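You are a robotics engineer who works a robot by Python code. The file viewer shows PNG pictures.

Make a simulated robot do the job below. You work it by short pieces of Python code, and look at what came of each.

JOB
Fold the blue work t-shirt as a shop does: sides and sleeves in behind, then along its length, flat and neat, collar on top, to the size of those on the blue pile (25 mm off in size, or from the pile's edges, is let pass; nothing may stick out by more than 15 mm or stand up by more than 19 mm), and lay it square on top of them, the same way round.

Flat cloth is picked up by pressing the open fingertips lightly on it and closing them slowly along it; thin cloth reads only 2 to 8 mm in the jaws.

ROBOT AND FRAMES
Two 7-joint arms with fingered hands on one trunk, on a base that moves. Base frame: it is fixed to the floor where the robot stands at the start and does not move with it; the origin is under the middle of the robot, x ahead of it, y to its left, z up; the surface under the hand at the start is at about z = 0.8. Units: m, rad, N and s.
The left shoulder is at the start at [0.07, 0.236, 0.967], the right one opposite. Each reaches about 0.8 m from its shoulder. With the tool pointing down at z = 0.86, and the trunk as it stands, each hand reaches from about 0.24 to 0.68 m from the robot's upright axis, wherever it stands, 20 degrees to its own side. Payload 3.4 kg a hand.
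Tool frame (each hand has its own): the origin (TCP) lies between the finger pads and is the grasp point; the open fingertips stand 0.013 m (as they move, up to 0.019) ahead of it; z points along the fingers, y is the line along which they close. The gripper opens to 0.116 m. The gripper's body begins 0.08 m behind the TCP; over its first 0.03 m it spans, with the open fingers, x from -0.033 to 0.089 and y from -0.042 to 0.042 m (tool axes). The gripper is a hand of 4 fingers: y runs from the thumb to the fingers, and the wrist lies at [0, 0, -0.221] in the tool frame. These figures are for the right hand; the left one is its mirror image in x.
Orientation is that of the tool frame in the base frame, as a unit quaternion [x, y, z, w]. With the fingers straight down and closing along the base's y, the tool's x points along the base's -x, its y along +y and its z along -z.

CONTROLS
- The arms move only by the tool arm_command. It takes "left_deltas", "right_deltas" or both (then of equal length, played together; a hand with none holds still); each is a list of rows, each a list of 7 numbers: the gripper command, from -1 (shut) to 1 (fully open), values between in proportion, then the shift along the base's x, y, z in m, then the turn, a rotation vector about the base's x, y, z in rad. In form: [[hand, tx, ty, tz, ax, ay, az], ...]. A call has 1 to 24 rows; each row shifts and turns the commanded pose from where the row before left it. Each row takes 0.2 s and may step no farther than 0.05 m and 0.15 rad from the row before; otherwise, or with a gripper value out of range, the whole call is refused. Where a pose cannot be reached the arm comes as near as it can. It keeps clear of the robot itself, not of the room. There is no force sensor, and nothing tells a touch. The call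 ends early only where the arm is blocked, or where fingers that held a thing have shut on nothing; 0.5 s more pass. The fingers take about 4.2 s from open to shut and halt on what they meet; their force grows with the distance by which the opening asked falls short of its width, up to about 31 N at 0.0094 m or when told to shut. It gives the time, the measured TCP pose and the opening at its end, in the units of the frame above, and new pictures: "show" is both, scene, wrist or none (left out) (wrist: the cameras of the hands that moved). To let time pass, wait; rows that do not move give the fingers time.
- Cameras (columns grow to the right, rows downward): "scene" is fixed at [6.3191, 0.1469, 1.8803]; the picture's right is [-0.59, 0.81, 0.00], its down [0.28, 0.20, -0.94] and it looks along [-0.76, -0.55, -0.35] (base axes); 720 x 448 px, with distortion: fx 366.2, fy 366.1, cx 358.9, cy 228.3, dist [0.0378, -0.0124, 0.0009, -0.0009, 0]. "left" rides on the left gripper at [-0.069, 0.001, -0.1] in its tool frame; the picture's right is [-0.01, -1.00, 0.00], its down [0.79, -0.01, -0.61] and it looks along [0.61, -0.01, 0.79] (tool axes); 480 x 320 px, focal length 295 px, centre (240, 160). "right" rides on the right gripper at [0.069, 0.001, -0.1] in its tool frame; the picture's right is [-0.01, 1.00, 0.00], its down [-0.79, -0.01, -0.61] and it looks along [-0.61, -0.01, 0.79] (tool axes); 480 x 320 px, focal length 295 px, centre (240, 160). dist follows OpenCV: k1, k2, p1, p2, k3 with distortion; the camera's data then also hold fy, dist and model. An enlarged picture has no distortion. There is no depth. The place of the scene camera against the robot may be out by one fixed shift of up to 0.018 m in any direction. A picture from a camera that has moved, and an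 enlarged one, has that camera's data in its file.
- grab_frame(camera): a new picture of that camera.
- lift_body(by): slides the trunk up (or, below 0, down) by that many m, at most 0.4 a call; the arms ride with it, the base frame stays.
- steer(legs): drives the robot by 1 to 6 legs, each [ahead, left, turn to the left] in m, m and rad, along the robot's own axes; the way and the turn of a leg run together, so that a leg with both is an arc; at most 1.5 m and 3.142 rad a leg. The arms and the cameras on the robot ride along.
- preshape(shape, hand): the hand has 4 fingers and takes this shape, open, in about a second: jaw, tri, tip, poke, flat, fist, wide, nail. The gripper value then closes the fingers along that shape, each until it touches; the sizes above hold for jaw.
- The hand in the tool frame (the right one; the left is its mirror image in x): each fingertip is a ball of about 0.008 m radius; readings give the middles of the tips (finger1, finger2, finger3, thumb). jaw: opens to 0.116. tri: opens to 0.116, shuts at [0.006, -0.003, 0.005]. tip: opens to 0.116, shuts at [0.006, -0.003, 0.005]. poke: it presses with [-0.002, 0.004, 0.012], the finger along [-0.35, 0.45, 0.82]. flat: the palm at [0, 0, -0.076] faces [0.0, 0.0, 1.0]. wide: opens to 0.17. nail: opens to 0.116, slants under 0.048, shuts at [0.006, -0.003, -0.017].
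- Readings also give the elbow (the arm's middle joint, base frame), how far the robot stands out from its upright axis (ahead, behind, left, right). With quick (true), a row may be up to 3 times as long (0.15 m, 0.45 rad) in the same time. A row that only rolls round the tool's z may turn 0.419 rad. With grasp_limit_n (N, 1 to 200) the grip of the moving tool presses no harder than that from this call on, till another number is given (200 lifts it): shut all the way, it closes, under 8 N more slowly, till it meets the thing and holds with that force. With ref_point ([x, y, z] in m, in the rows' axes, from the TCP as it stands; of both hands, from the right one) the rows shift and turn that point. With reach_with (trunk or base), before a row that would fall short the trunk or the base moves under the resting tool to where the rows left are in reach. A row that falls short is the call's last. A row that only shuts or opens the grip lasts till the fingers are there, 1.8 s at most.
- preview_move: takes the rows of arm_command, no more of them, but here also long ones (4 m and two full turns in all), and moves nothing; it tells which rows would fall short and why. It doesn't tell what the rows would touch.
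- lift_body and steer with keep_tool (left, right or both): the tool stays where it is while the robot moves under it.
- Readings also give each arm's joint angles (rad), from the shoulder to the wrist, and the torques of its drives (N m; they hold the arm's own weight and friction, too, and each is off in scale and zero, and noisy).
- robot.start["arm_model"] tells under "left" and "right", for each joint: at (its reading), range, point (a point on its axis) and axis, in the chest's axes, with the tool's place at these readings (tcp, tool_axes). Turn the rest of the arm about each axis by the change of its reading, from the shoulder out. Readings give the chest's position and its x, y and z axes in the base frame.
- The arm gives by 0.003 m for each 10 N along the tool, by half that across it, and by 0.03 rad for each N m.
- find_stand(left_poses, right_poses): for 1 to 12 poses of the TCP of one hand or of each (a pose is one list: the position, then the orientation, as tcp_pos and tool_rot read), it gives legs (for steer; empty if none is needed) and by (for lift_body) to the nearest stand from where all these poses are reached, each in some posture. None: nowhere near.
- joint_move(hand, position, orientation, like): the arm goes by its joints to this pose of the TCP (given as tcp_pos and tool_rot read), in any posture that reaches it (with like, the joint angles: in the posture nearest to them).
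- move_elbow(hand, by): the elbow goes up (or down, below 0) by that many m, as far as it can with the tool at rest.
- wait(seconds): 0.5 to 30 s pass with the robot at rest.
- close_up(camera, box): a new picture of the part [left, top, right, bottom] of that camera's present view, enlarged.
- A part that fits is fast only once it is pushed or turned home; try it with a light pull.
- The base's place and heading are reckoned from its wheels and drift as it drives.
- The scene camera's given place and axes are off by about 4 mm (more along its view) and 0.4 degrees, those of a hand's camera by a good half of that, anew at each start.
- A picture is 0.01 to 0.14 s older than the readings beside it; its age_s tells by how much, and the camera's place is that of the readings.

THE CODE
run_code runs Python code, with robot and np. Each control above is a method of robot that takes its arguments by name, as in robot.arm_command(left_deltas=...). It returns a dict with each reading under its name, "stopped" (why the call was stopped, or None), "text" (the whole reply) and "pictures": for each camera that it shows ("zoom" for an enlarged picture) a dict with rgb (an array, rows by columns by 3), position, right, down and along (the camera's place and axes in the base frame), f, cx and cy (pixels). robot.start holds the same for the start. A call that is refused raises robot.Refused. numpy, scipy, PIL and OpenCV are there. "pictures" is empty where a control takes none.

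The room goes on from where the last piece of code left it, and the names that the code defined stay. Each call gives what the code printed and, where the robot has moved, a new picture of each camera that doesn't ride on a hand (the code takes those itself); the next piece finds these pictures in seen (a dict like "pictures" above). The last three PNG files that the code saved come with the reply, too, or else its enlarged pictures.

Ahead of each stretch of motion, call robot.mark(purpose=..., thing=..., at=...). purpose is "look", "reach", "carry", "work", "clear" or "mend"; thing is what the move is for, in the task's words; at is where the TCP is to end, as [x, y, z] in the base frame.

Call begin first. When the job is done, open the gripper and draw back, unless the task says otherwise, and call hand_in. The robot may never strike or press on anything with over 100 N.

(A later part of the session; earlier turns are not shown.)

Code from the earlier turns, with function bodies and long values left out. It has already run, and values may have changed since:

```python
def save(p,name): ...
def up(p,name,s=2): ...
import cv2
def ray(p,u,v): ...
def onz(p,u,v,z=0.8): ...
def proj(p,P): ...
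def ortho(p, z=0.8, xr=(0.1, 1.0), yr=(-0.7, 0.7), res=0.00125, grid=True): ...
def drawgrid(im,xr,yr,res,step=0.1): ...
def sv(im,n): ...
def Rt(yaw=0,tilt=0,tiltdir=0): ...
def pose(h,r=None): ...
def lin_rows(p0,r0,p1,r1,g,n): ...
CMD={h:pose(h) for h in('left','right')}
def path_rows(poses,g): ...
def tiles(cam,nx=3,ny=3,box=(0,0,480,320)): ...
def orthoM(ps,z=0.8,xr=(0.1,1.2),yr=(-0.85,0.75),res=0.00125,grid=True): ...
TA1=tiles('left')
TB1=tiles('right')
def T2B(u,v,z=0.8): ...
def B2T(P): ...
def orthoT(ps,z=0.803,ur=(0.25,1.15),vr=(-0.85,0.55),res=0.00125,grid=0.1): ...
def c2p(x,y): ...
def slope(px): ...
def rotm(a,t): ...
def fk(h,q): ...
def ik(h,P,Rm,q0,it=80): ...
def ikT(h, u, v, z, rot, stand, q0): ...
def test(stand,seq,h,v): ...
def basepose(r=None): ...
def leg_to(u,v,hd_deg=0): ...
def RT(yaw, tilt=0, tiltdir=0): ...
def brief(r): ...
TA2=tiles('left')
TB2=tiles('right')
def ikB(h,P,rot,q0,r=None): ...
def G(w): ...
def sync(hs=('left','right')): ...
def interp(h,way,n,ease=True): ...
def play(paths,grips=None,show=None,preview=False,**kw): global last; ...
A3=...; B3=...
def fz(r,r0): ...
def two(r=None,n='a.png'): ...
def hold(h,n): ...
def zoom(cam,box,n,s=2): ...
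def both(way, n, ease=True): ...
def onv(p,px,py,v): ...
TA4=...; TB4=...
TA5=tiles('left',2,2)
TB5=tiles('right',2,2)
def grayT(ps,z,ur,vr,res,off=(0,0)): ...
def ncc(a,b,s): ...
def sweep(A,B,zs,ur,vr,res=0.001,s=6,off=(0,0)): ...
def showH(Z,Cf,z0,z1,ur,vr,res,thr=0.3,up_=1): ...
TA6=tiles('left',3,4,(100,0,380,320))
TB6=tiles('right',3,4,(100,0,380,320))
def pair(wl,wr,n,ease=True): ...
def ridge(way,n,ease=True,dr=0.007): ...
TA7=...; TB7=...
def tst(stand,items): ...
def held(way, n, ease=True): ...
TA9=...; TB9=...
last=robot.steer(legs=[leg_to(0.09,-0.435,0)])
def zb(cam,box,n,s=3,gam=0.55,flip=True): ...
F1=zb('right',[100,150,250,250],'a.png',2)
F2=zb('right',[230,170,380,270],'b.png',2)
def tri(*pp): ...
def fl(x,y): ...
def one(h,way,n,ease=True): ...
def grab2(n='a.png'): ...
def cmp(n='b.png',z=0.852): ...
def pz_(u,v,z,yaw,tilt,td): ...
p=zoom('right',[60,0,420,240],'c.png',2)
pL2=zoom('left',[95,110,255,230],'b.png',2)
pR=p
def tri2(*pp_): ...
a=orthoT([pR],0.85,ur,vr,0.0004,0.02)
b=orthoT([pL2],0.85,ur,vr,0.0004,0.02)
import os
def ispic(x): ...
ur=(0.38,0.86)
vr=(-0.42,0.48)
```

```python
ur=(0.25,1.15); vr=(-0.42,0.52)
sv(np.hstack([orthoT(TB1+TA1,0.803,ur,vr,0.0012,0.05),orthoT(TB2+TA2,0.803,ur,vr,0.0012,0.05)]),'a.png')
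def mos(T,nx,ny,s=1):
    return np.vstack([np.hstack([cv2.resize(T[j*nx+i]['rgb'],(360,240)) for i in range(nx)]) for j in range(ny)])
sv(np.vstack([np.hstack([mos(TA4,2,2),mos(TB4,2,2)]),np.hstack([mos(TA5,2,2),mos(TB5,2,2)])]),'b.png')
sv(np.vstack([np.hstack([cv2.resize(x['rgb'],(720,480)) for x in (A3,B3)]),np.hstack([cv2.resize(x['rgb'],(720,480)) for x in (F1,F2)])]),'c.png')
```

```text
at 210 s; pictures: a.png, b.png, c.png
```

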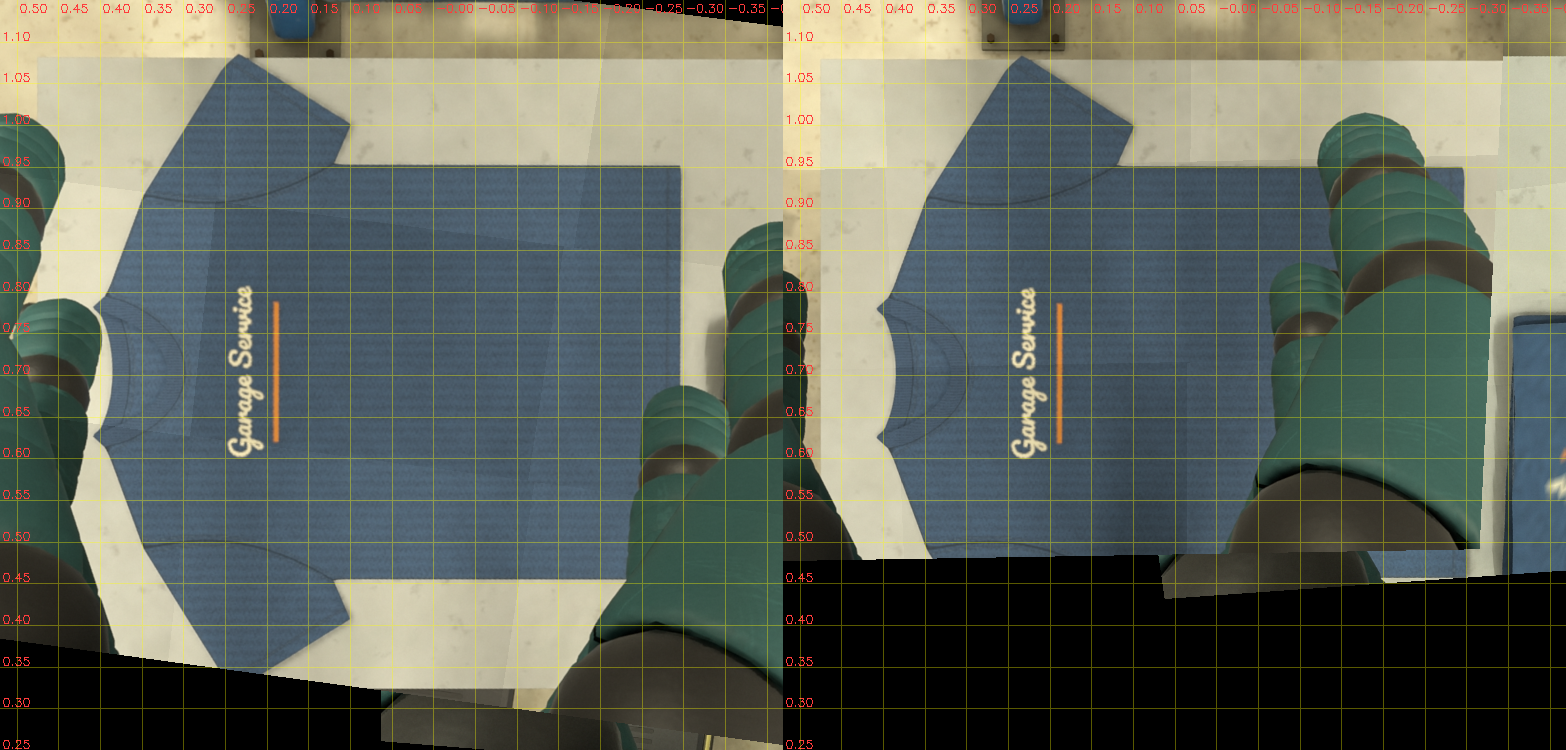

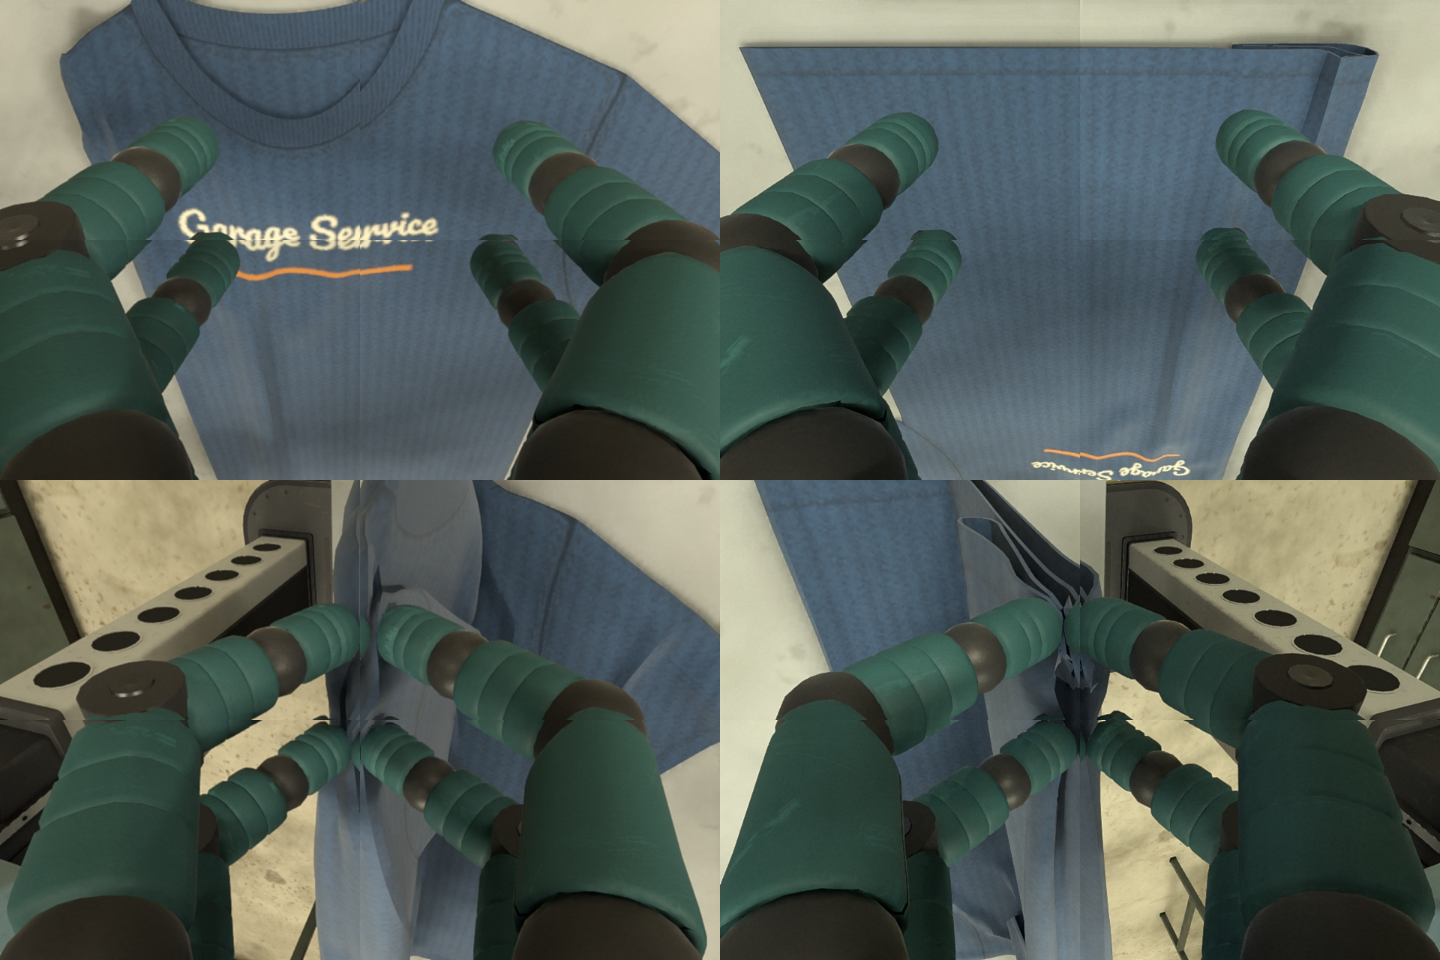

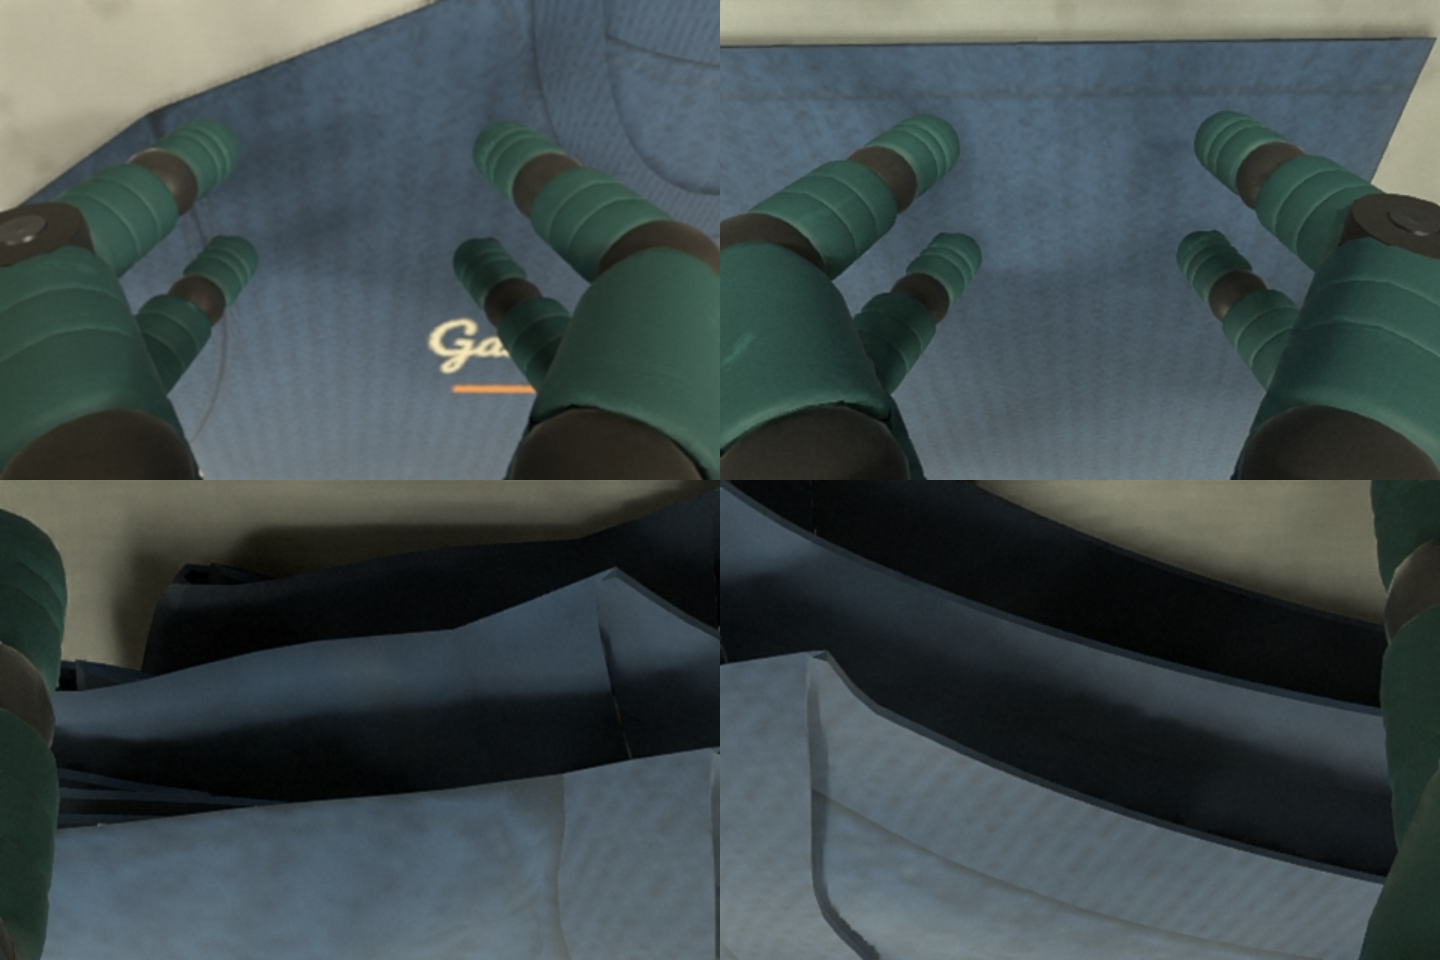

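```python
TLa=tiles('left',4,3,(70,0,410,240))
robot.mark(purpose='mend',thing='blue work t-shirt',at=T2B(0.65,-0.331,1.099).tolist())
leg=leg_to(0.18,-0.435,0); print(leg)
last=robot.steer(legs=[leg],keep_tool='right'); brief(last); sync()
TLb=tiles('left',4,3,(70,0,410,240))
ur=(0.36,0.80); vr=(-0.70,-0.31)
sv(np.hstack([orthoT(t,0.838,ur,vr,0.0006,0.05) for t in (TLa,TLb)]),'a.png')
pp=grab2('b.png')
```

```text
[0.08845978787151222, -3.093429672631872e-05, -0.0023736598404536235]
t 212.8 stopped None base [0.2349, -0.4001, 0.138] chest [0.2378, -0.405, 1.2476]
left T [ 0.6451 -0.3324  1.0997] w 0.1152 zaxis [-0.003  0.    -1.   ] xaxis [ 0. -1. -0.] q [1.923, 0.567, -1.773, 1.7, -1.279, 1.525, 1.096] tq [10.79, -0.58, 6.01, -2.49, 0.02, -0.02, -0.03]
right T [ 0.4412 -0.7061  0.8852] w 0.05 zaxis [ 0.002  0.821 -0.571] xaxis [ 1.    -0.001  0.002] q [1.258, 1.674, -2.108, 1.943, -0.576, 0.883, -2.152] tq [3.22, 1.68, 4.87, 3.36, 0.77, 0.67, -0.1]
at 213 s; pictures: scene, a.png, b.png
```

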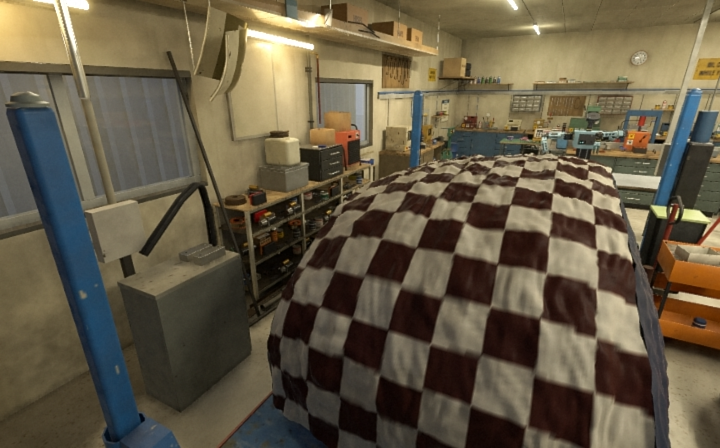

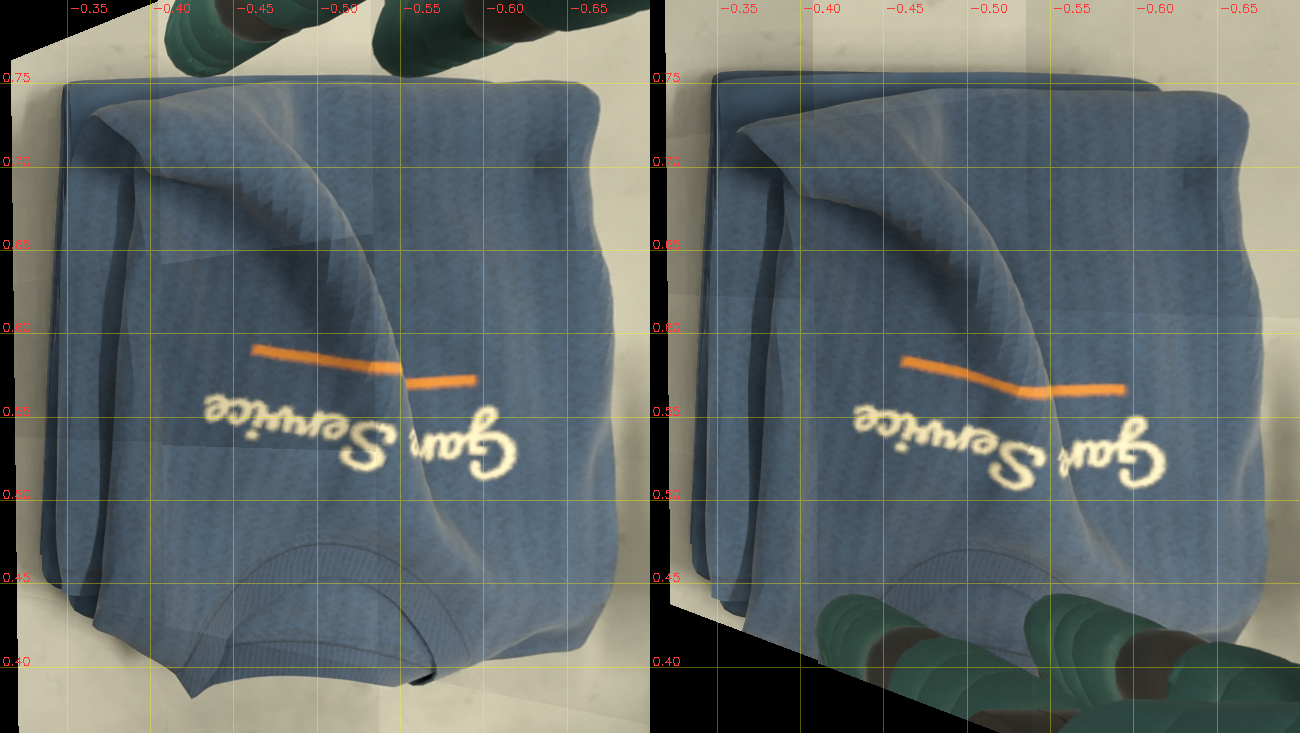

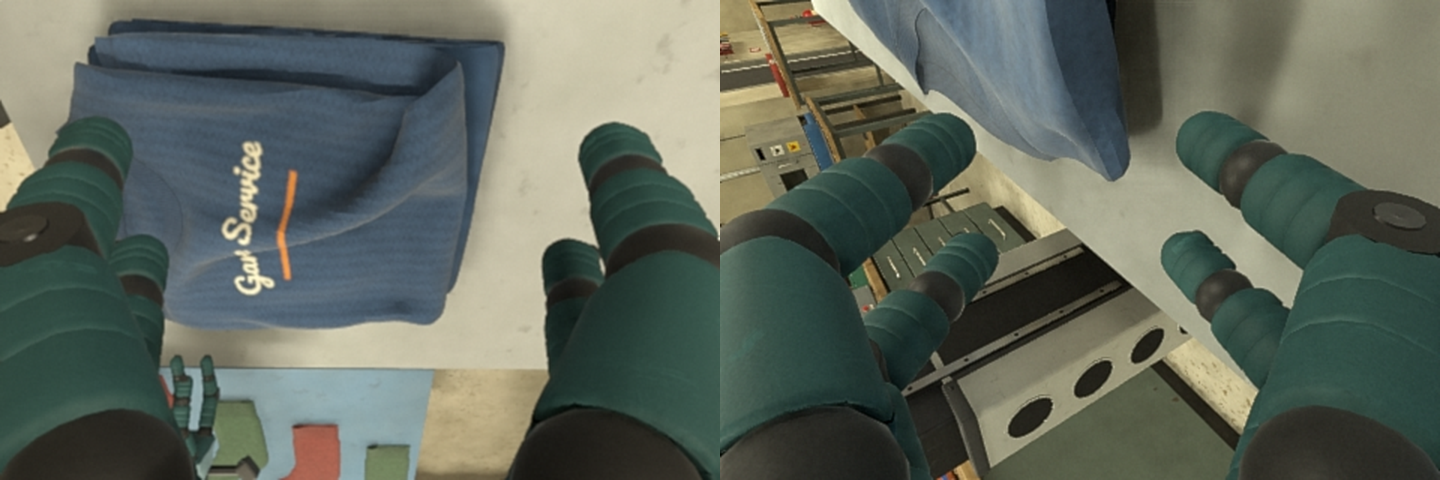

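```python
ur=(0.40,0.78); vr=(-0.68,-0.32)
zs=np.arange(0.825,0.915,0.0015)
Z,Cf=sweep(TLa,TLb,zs,ur,vr,0.001,5,(0.0,0.0003))
sv(showH(Z,Cf,0.83,0.91,ur,vr,0.001,0.3,2),'a.png')
sv(np.hstack([orthoT(t,0.88,(0.55,0.80),(-0.60,-0.31),0.0004,0.02) for t in (TLa,TLb)]),'b.png')
```

```text
at 213 s; pictures: a.png, b.png
```

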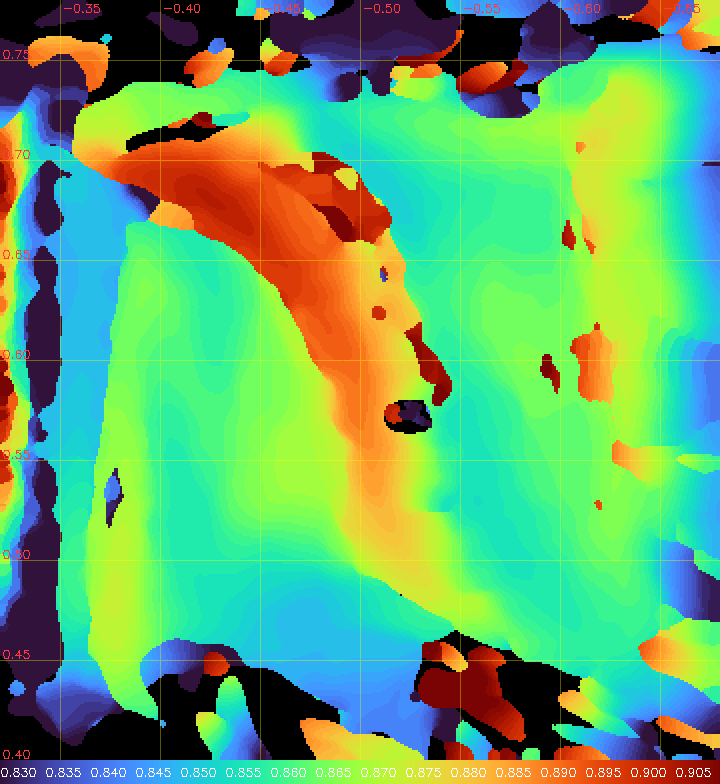

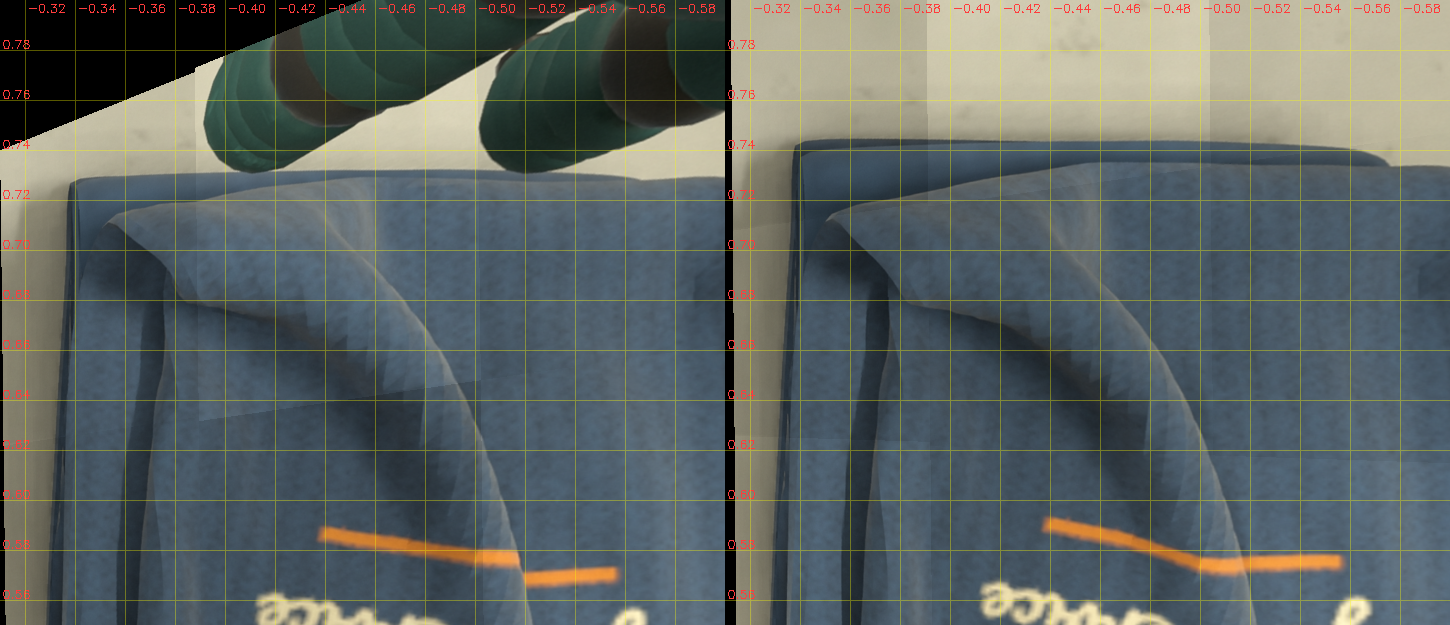

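```python
def rmid(u,v,z,t):
    a=np.radians(t); return (T2B(u,v-0.005*np.sin(a),z+0.005*np.cos(a)),RT(180,t,90))
def tipsT(h,r=None):
    r=r or last; p,q=pose(h,r); return np.array([B2T(p+q.apply(x)) for x in r[h+'_fingertips']]).round(4)
way=[rmid(0.449,-0.672,0.868,45),rmid(0.449,-0.6375,0.8395,45)]
pa={'right':interp('right',way,6)}
robot.mark(purpose='mend',thing='blue work t-shirt',at=way[-1][0].tolist())
if play(pa,{'right':G(0.056)},preview=True):
    r0=last
    play(pa,{'right':G(0.056)},show='both')
    print(tipsT('right'))
    pp=grab2('a.png'); pR=zoom('right',[60,0,420,240],'b.png',2)
```

```text
every row is in reach
t 214.4 stopped None base [0.2348, -0.4001, 0.138] chest [0.2381, -0.4047, 1.2476]
left T [ 0.6454 -0.3323  1.0995] w 0.1152 zaxis [-0.003  0.    -1.   ] xaxis [ 0. -1. -0.] q [1.923, 0.567, -1.773, 1.7, -1.279, 1.525, 1.096] tq [11.35, -0.01, 6.37, -2.11, 0.0, 0.03, -0.01]
right T [ 0.4495 -0.6408  0.8432] w 0.0551 zaxis [-0.001  0.71  -0.704] xaxis [1.    0.001 0.   ] q [1.169, 1.484, -2.077, 2.073, -0.922, 0.532, -1.759] tq [4.29, 2.01, 4.28, 4.43, 0.42, 0.1, -0.08]
[[ 0.4685 -0.6633  0.8142]
 [ 0.4303 -0.6626  0.8152]
 [ 0.4306 -0.6123  0.8655]
 [ 0.4686 -0.6118  0.8658]]
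at 214 s; pictures: scene, a.png, b.png
```

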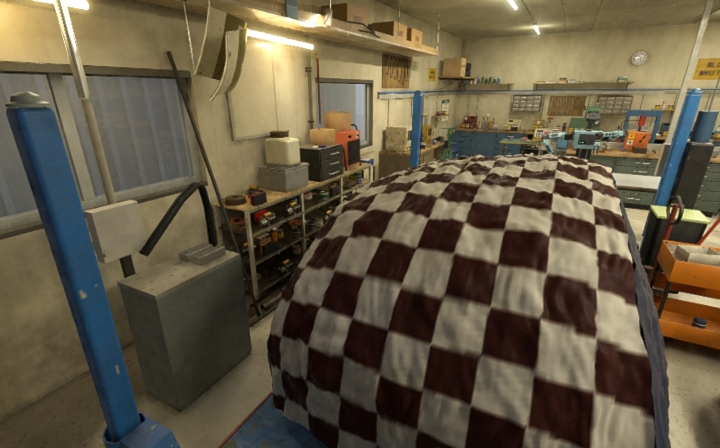

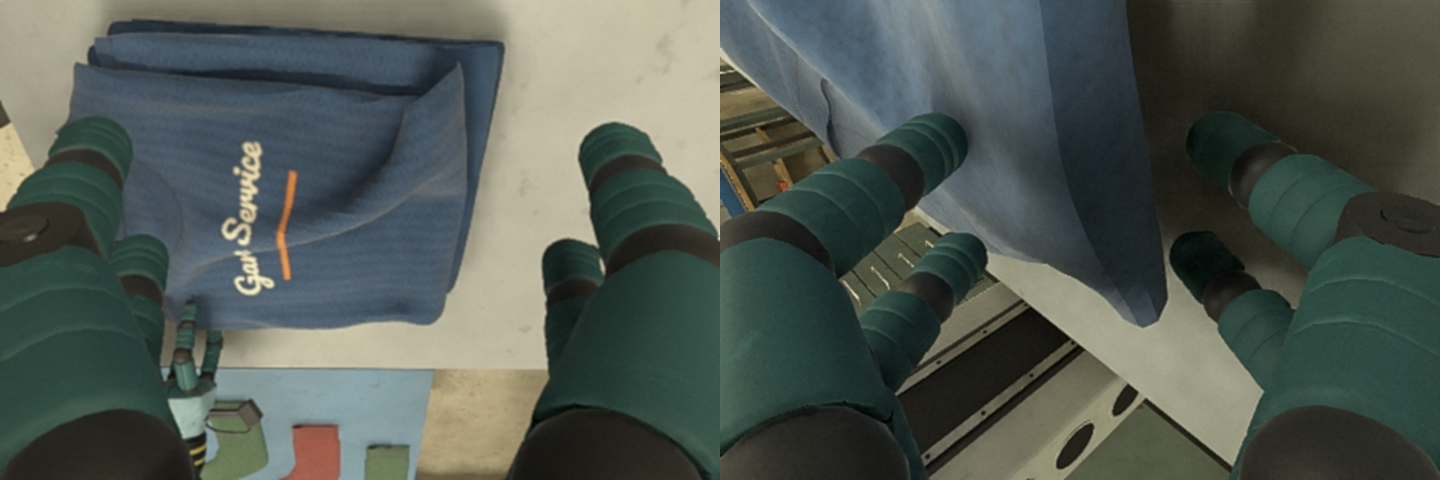

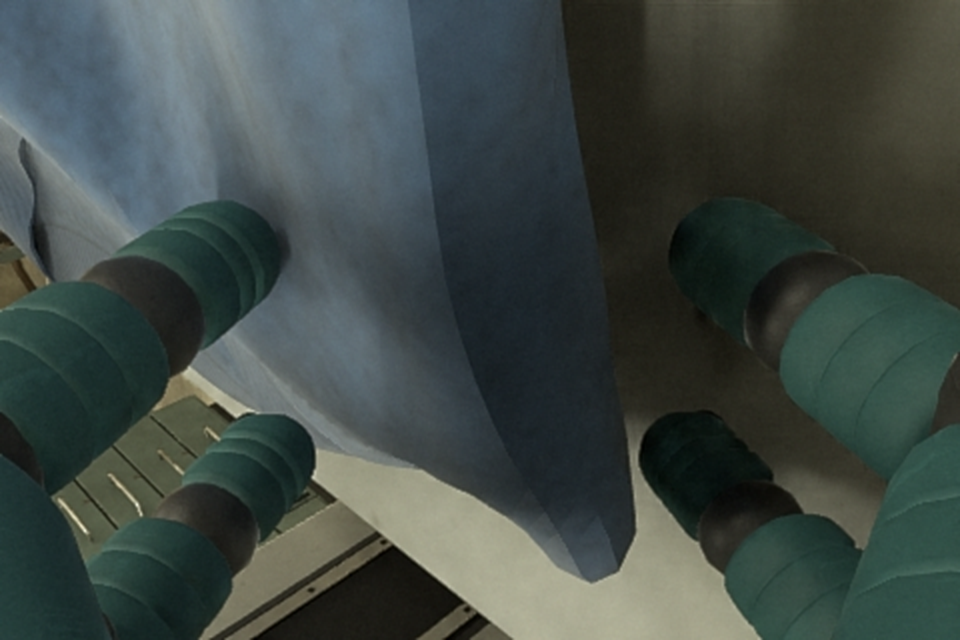

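```python
print(tri2((p,270,166.5),(pR,295,290)), tri2((p,217,147),(pR,208,233)))
def rtips(u,vu,zu,w,t=45):
    # pose from upper tip centre and opening
    a=np.radians(t); h=w/2+0.008
    return rmid(u,vu-h*np.cos(a),zu-h*np.sin(a),t)
seq=[(-0.613,0.8615,0.056),(-0.616,0.861,0.050),(-0.619,0.861,0.044),(-0.622,0.861,0.038),(-0.625,0.861,0.032),(-0.627,0.861,0.027)]
pa={'right':[CMD['right']]+[rtips(0.449,*s) for s in seq]}
r0=last
play(pa,{'right':[G(s[2]) for s in seq]})
print(tipsT('right'),fz(last,r0))
pp=grab2('a.png'); pR2=zoom('right',[60,0,420,240],'b.png',2)
```

```text
(array([ 0.4173, -0.6611,  0.8358]), [0.0002, 0.0002]) (array([ 0.4018, -0.6027,  0.828 ]), [0.0019, 0.002])
t 216.2 stopped None base [0.2348, -0.4001, 0.138] chest [0.238, -0.4048, 1.2476]
left T [ 0.6454 -0.3324  1.0995] w 0.1152 zaxis [-0.003  0.    -1.   ] xaxis [ 0. -1. -0.] q [1.923, 0.567, -1.773, 1.698, -1.279, 1.525, 1.096] tq [11.72, -0.3, 6.27, -1.89, -0.01, 0.01, -0.06]
right T [ 0.449  -0.6453  0.8493] w 0.0292 zaxis [-0.001  0.71  -0.704] xaxis [1.    0.001 0.   ] q [1.176, 1.511, -2.066, 2.086, -0.93, 0.557, -1.752] tq [4.81, 2.1, 4.51, 4.76, 0.46, 0.23, -0.1]
[[ 0.4687 -0.6577  0.8297]
 [ 0.4298 -0.6571  0.8306]
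 [ 0.4295 -0.6265  0.861 ]
 [ 0.4675 -0.6259  0.8619]] {'left': -0.3, 'right': -1.7}
at 217 s; pictures: scene, a.png, b.png
```

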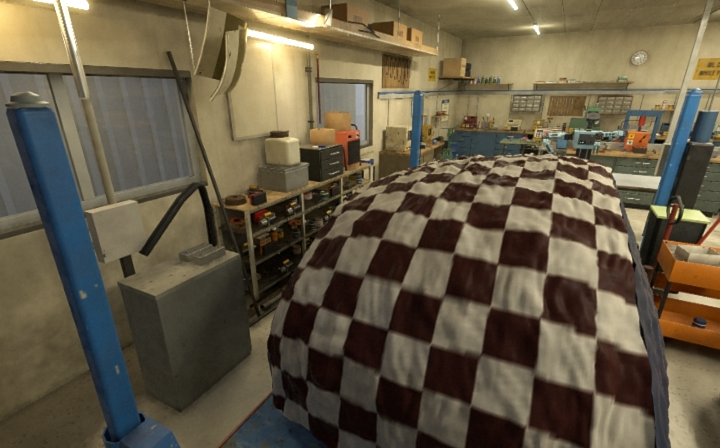

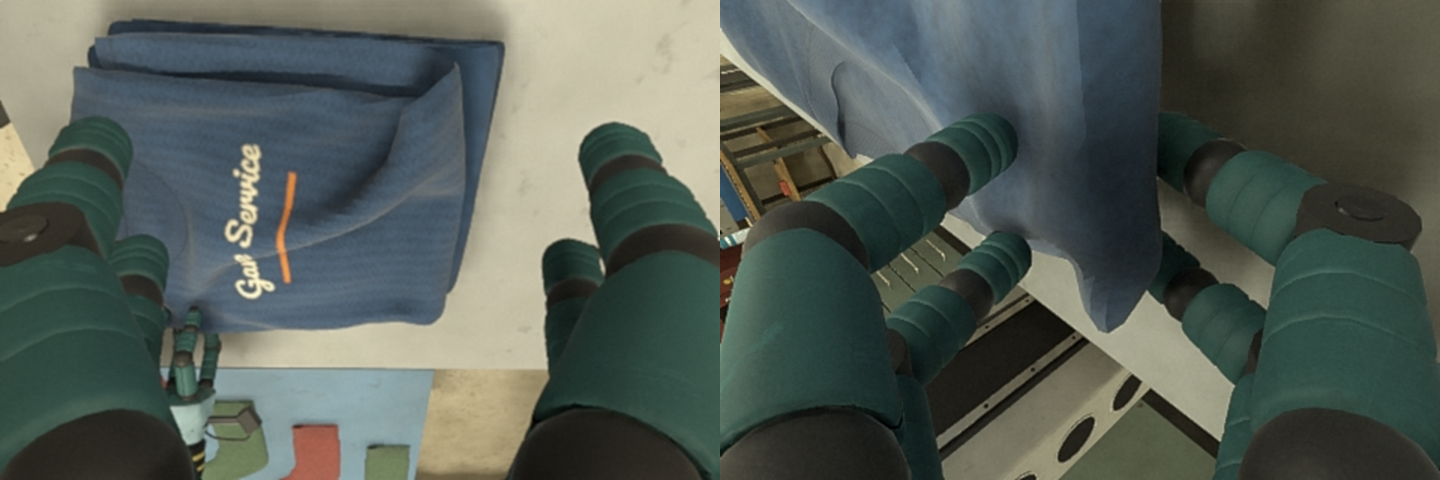

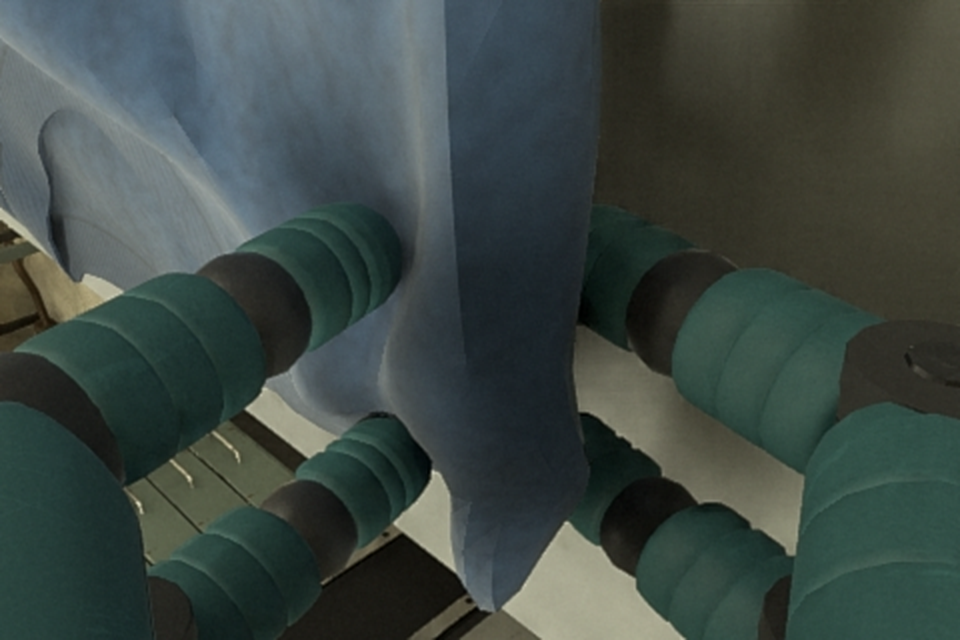

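```python
seq=[(-0.629,0.862,0.022),(-0.631,0.863,0.017),(-0.633,0.864,0.012),(-0.634,0.866,0.008)]
pa={'right':[CMD['right']]+[rtips(0.449,*s) for s in seq]}
pa['right']+= [pa['right'][-1]]*2
play(pa,{'right':[G(s[2]) for s in seq]+[-1,-1]})
print(tipsT('right'),fz(last,r0))
pp=grab2('a.png'); pR3=zoom('right',[60,0,420,240],'b.png',2)
def cmp2(T0,n='c.png',z=0.857,box=(70,0,410,240)):
    T=tiles('left',2,2,box)
    sv(np.hstack([orthoT(t,z,(0.36,0.80),(-0.71,-0.31),0.0006,0.05) for t in(T0,T)]),n); return T
T4=cmp2(TLb)
```

```text
t 222.3 stopped None base [0.2348, -0.4001, 0.138] chest [0.2381, -0.4046, 1.2476]
left T [ 0.6455 -0.3322  1.0994] w 0.1152 zaxis [-0.003  0.    -1.   ] xaxis [ 0. -1. -0.] q [1.923, 0.567, -1.773, 1.7, -1.279, 1.525, 1.096] tq [11.22, -0.32, 6.46, -2.11, 0.03, 0.02, -0.04]
right T [ 0.4487 -0.6451  0.8605] w 0.0144 zaxis [-0.003  0.71  -0.704] xaxis [ 1.     0.002 -0.002] q [1.19, 1.545, -2.051, 2.121, -0.963, 0.583, -1.71] tq [4.17, 2.3, 4.45, 4.53, 0.4, 0.23, -0.14]
[[ 0.467  -0.6485  0.8551]
 [ 0.4294 -0.6494  0.8535]
 [ 0.4297 -0.6385  0.8643]
 [ 0.4675 -0.636   0.8671]] {'left': 0.1, 'right': -0.2}
at 223 s; pictures: scene, a.png, b.png, c.png
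```

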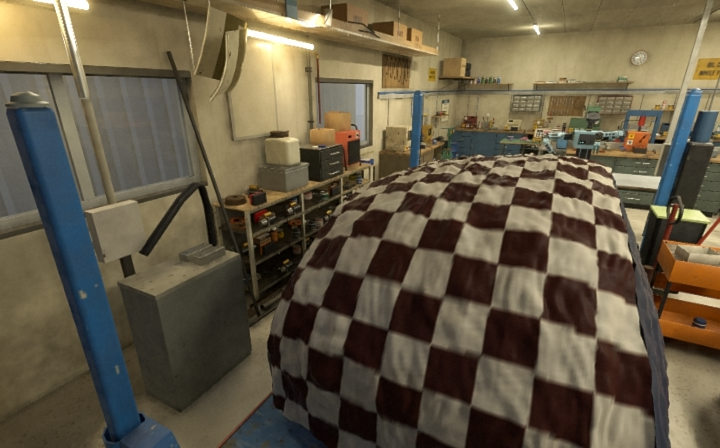

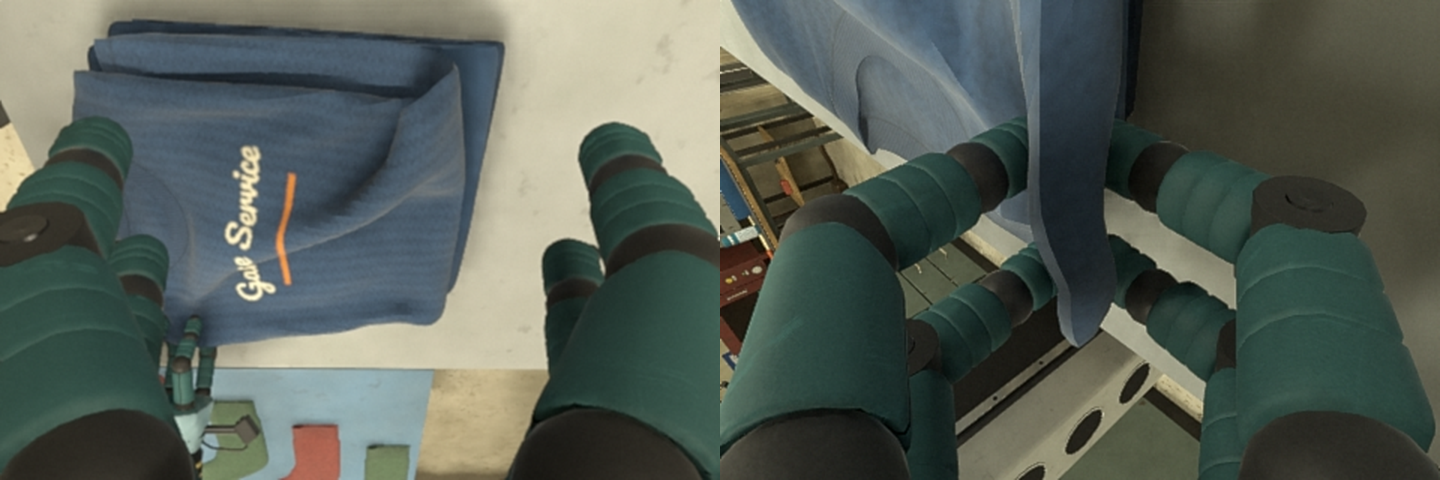

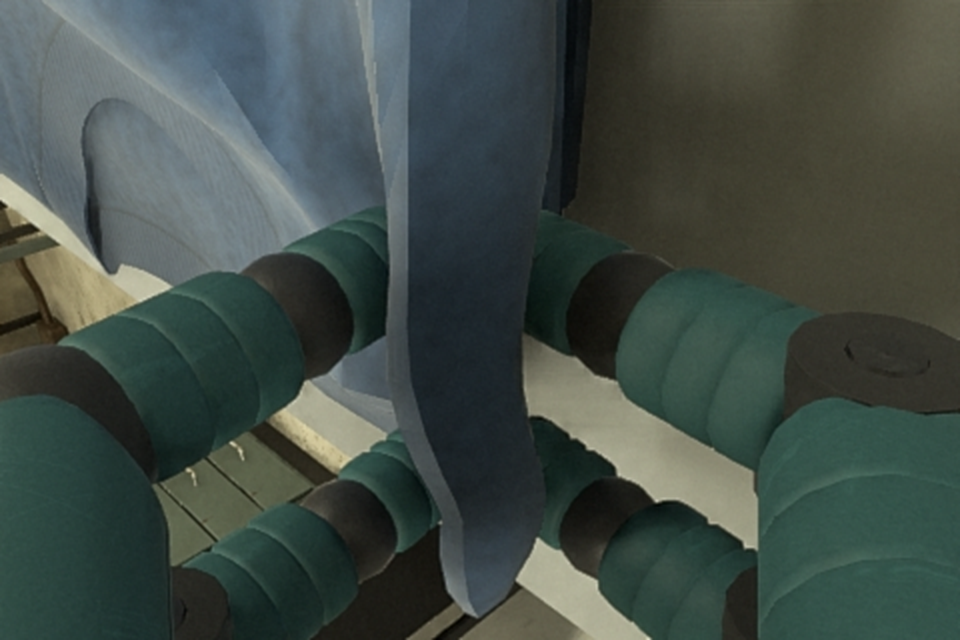

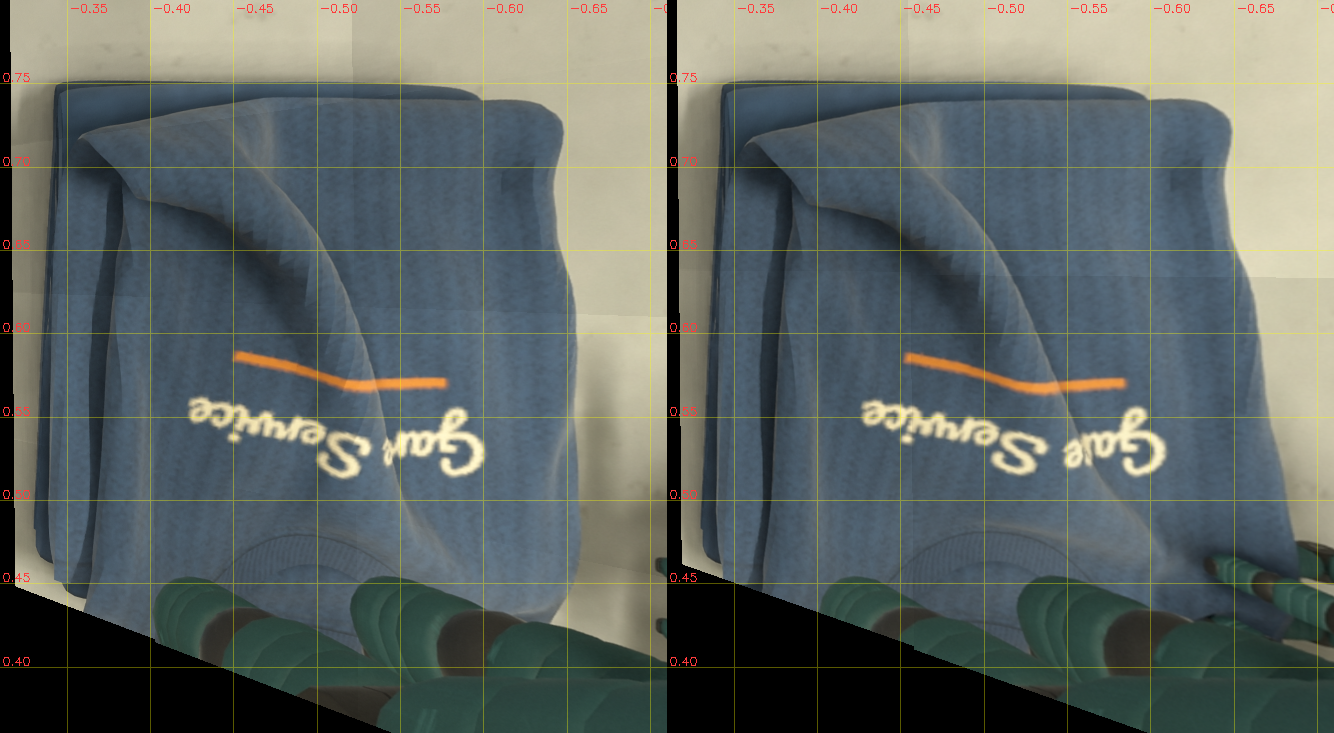

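```python
robot.mark(purpose='mend',thing='blue work t-shirt',at=T2B(0.54,-0.455,0.87).tolist())
pa=one('left',[(0.535,-0.42,1.02,90,0)],6)
if play(pa,{'left':1},preview=True):
    play(pa,{'left':1})
    TLc=tiles('left',3,3,(70,0,410,240))
    sv(np.hstack([orthoT(TLc,z,(0.36,0.66),(-0.70,-0.38),0.0005,0.02) for z in(0.85,0.875)]),'a.png')
    pp=grab2('b.png')
```

```text
every row is in reach
t 224.9 stopped None base [0.2348, -0.4001, 0.138] chest [0.2379, -0.4051, 1.2476]
left T [ 0.535  -0.4197  1.0204] w 0.1152 zaxis [ 0.     0.003 -1.   ] xaxis [ 0.    -1.    -0.003] q [1.831, 0.377, -1.82, 1.997, -1.412, 1.337, 1.573] tq [9.86, 0.85, 6.25, -1.53, 0.11, -0.08, -0.07]
right T [ 0.4487 -0.6452  0.8605] w 0.0144 zaxis [-0.003  0.71  -0.704] xaxis [ 1.     0.002 -0.002] q [1.19, 1.545, -2.051, 2.121, -0.963, 0.581, -1.709] tq [4.2, 2.16, 4.52, 4.57, 0.41, 0.23, -0.14]
at 226 s; pictures: scene, a.png, b.png
```

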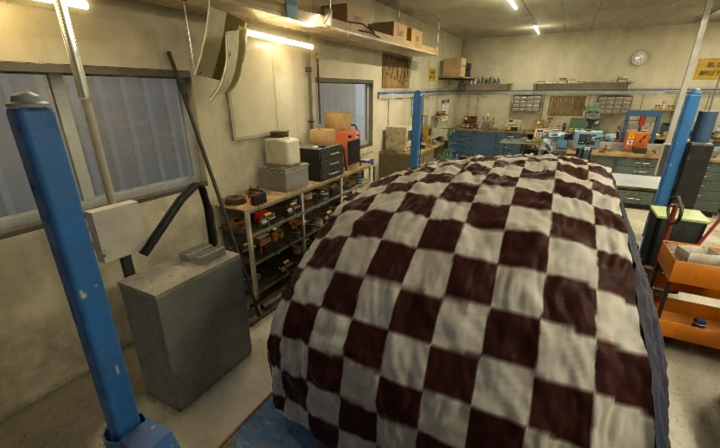

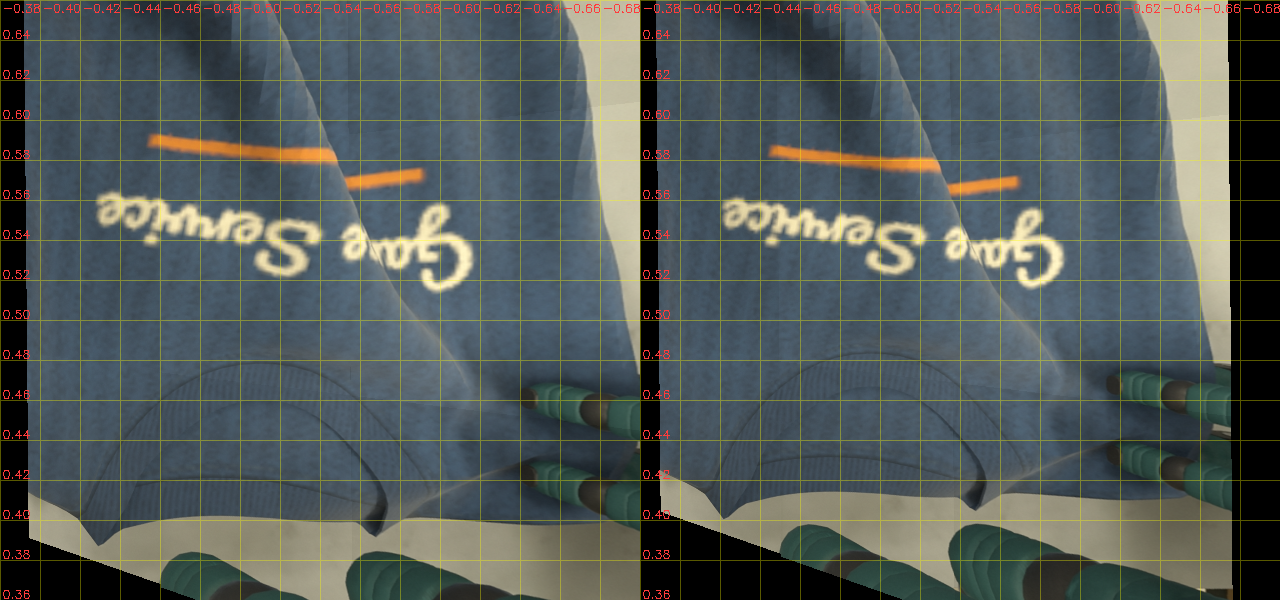

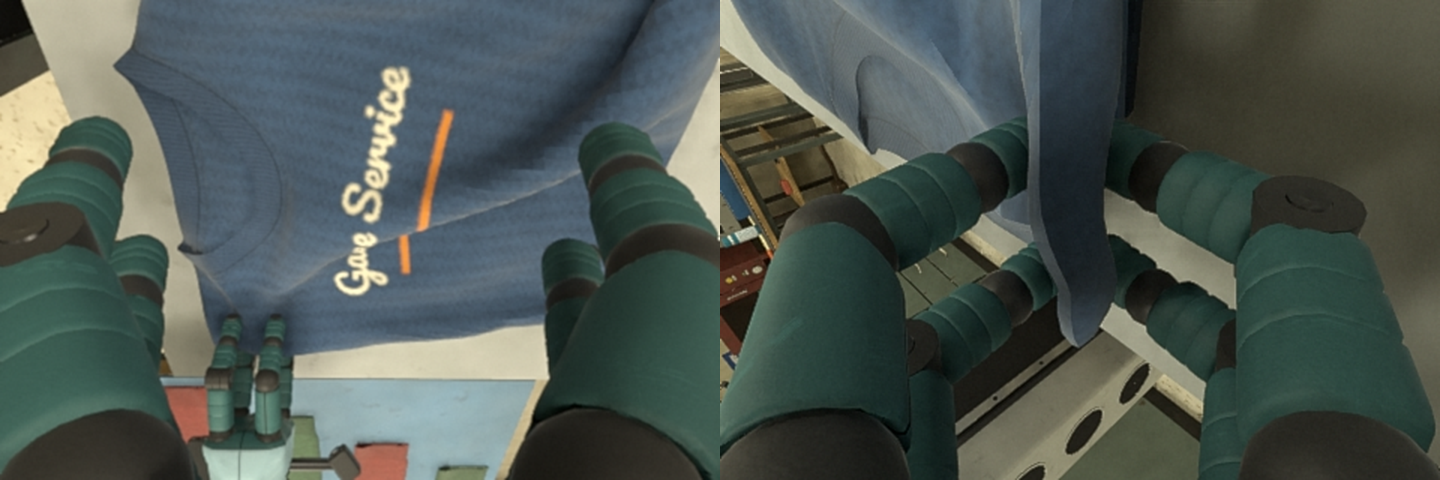

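```python
pa=one('left',[(0.54,-0.452,0.90,90,0),(0.54,-0.452,0.878,90,0)],7)
play(pa,{'left':G(0.064)})
r0=last
pa=one('left',[(0.54,-0.452,0.866,90,0)],3)
play(pa,{'left':G(0.064)})
print(tipsT('left'),fz(last,r0)); print(last['left_fingertips'],r0['left_fingertips'])
pp=grab2('b.png')
```

```text
t 231.1 stopped None base [0.2348, -0.4001, 0.138] chest [0.2381, -0.4052, 1.2473]
left T [ 0.5404 -0.4517  0.8778] w 0.0641 zaxis [-0.003  0.    -1.   ] xaxis [ 0. -1. -0.] q [1.574, 0.164, -2.033, 1.754, -1.658, 1.115, 1.611] tq [10.15, -0.76, 5.8, -0.73, -0.02, -0.08, -0.04]
right T [ 0.4487 -0.6453  0.8605] w 0.0144 zaxis [-0.001  0.71  -0.704] xaxis [1.    0.001 0.   ] q [1.19, 1.545, -2.049, 2.121, -0.965, 0.583, -1.707] tq [4.01, 2.14, 4.47, 4.26, 0.48, 0.26, -0.17]
t 232.3 stopped None base [0.2348, -0.4001, 0.138] chest [0.2379, -0.4053, 1.2473]
left T [ 0.5403 -0.4517  0.866 ] w 0.0641 zaxis [-0.003  0.    -1.   ] xaxis [ 0. -1. -0.] q [1.552, 0.155, -2.049, 1.735, -1.679, 1.098, 1.613] tq [10.45, 0.15, 5.4, 0.06, 0.07, 0.03, 0.01]
right T [ 0.4486 -0.6454  0.8604] w 0.0144 zaxis [-0.001  0.712 -0.702] xaxis [1.    0.001 0.   ] q [1.19, 1.545, -2.049, 2.121, -0.965, 0.583, -1.709] tq [4.1, 2.23, 4.5, 4.47, 0.4, 0.24, -0.12]
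[[ 0.5005 -0.4328  0.8602]
 [ 0.5013 -0.4708  0.8608]
 [ 0.5791 -0.4713  0.8607]
 [ 0.5809 -0.4322  0.8614]] {'left': 0.1, 'right': -0.5}
[[-0.0189, 0.0398, 0.0059], [0.0191, 0.039, 0.0053], [0.0196, -0.0388, 0.0052], [-0.0195, -0.0406, 0.0045]] [[-0.0189, 0.0398, 0.0059], [0.0191, 0.039, 0.0053], [0.0196, -0.0388, 0.0052], [-0.0195, -0.0406, 0.0045]]
at 232 s; pictures: scene, b.png
```

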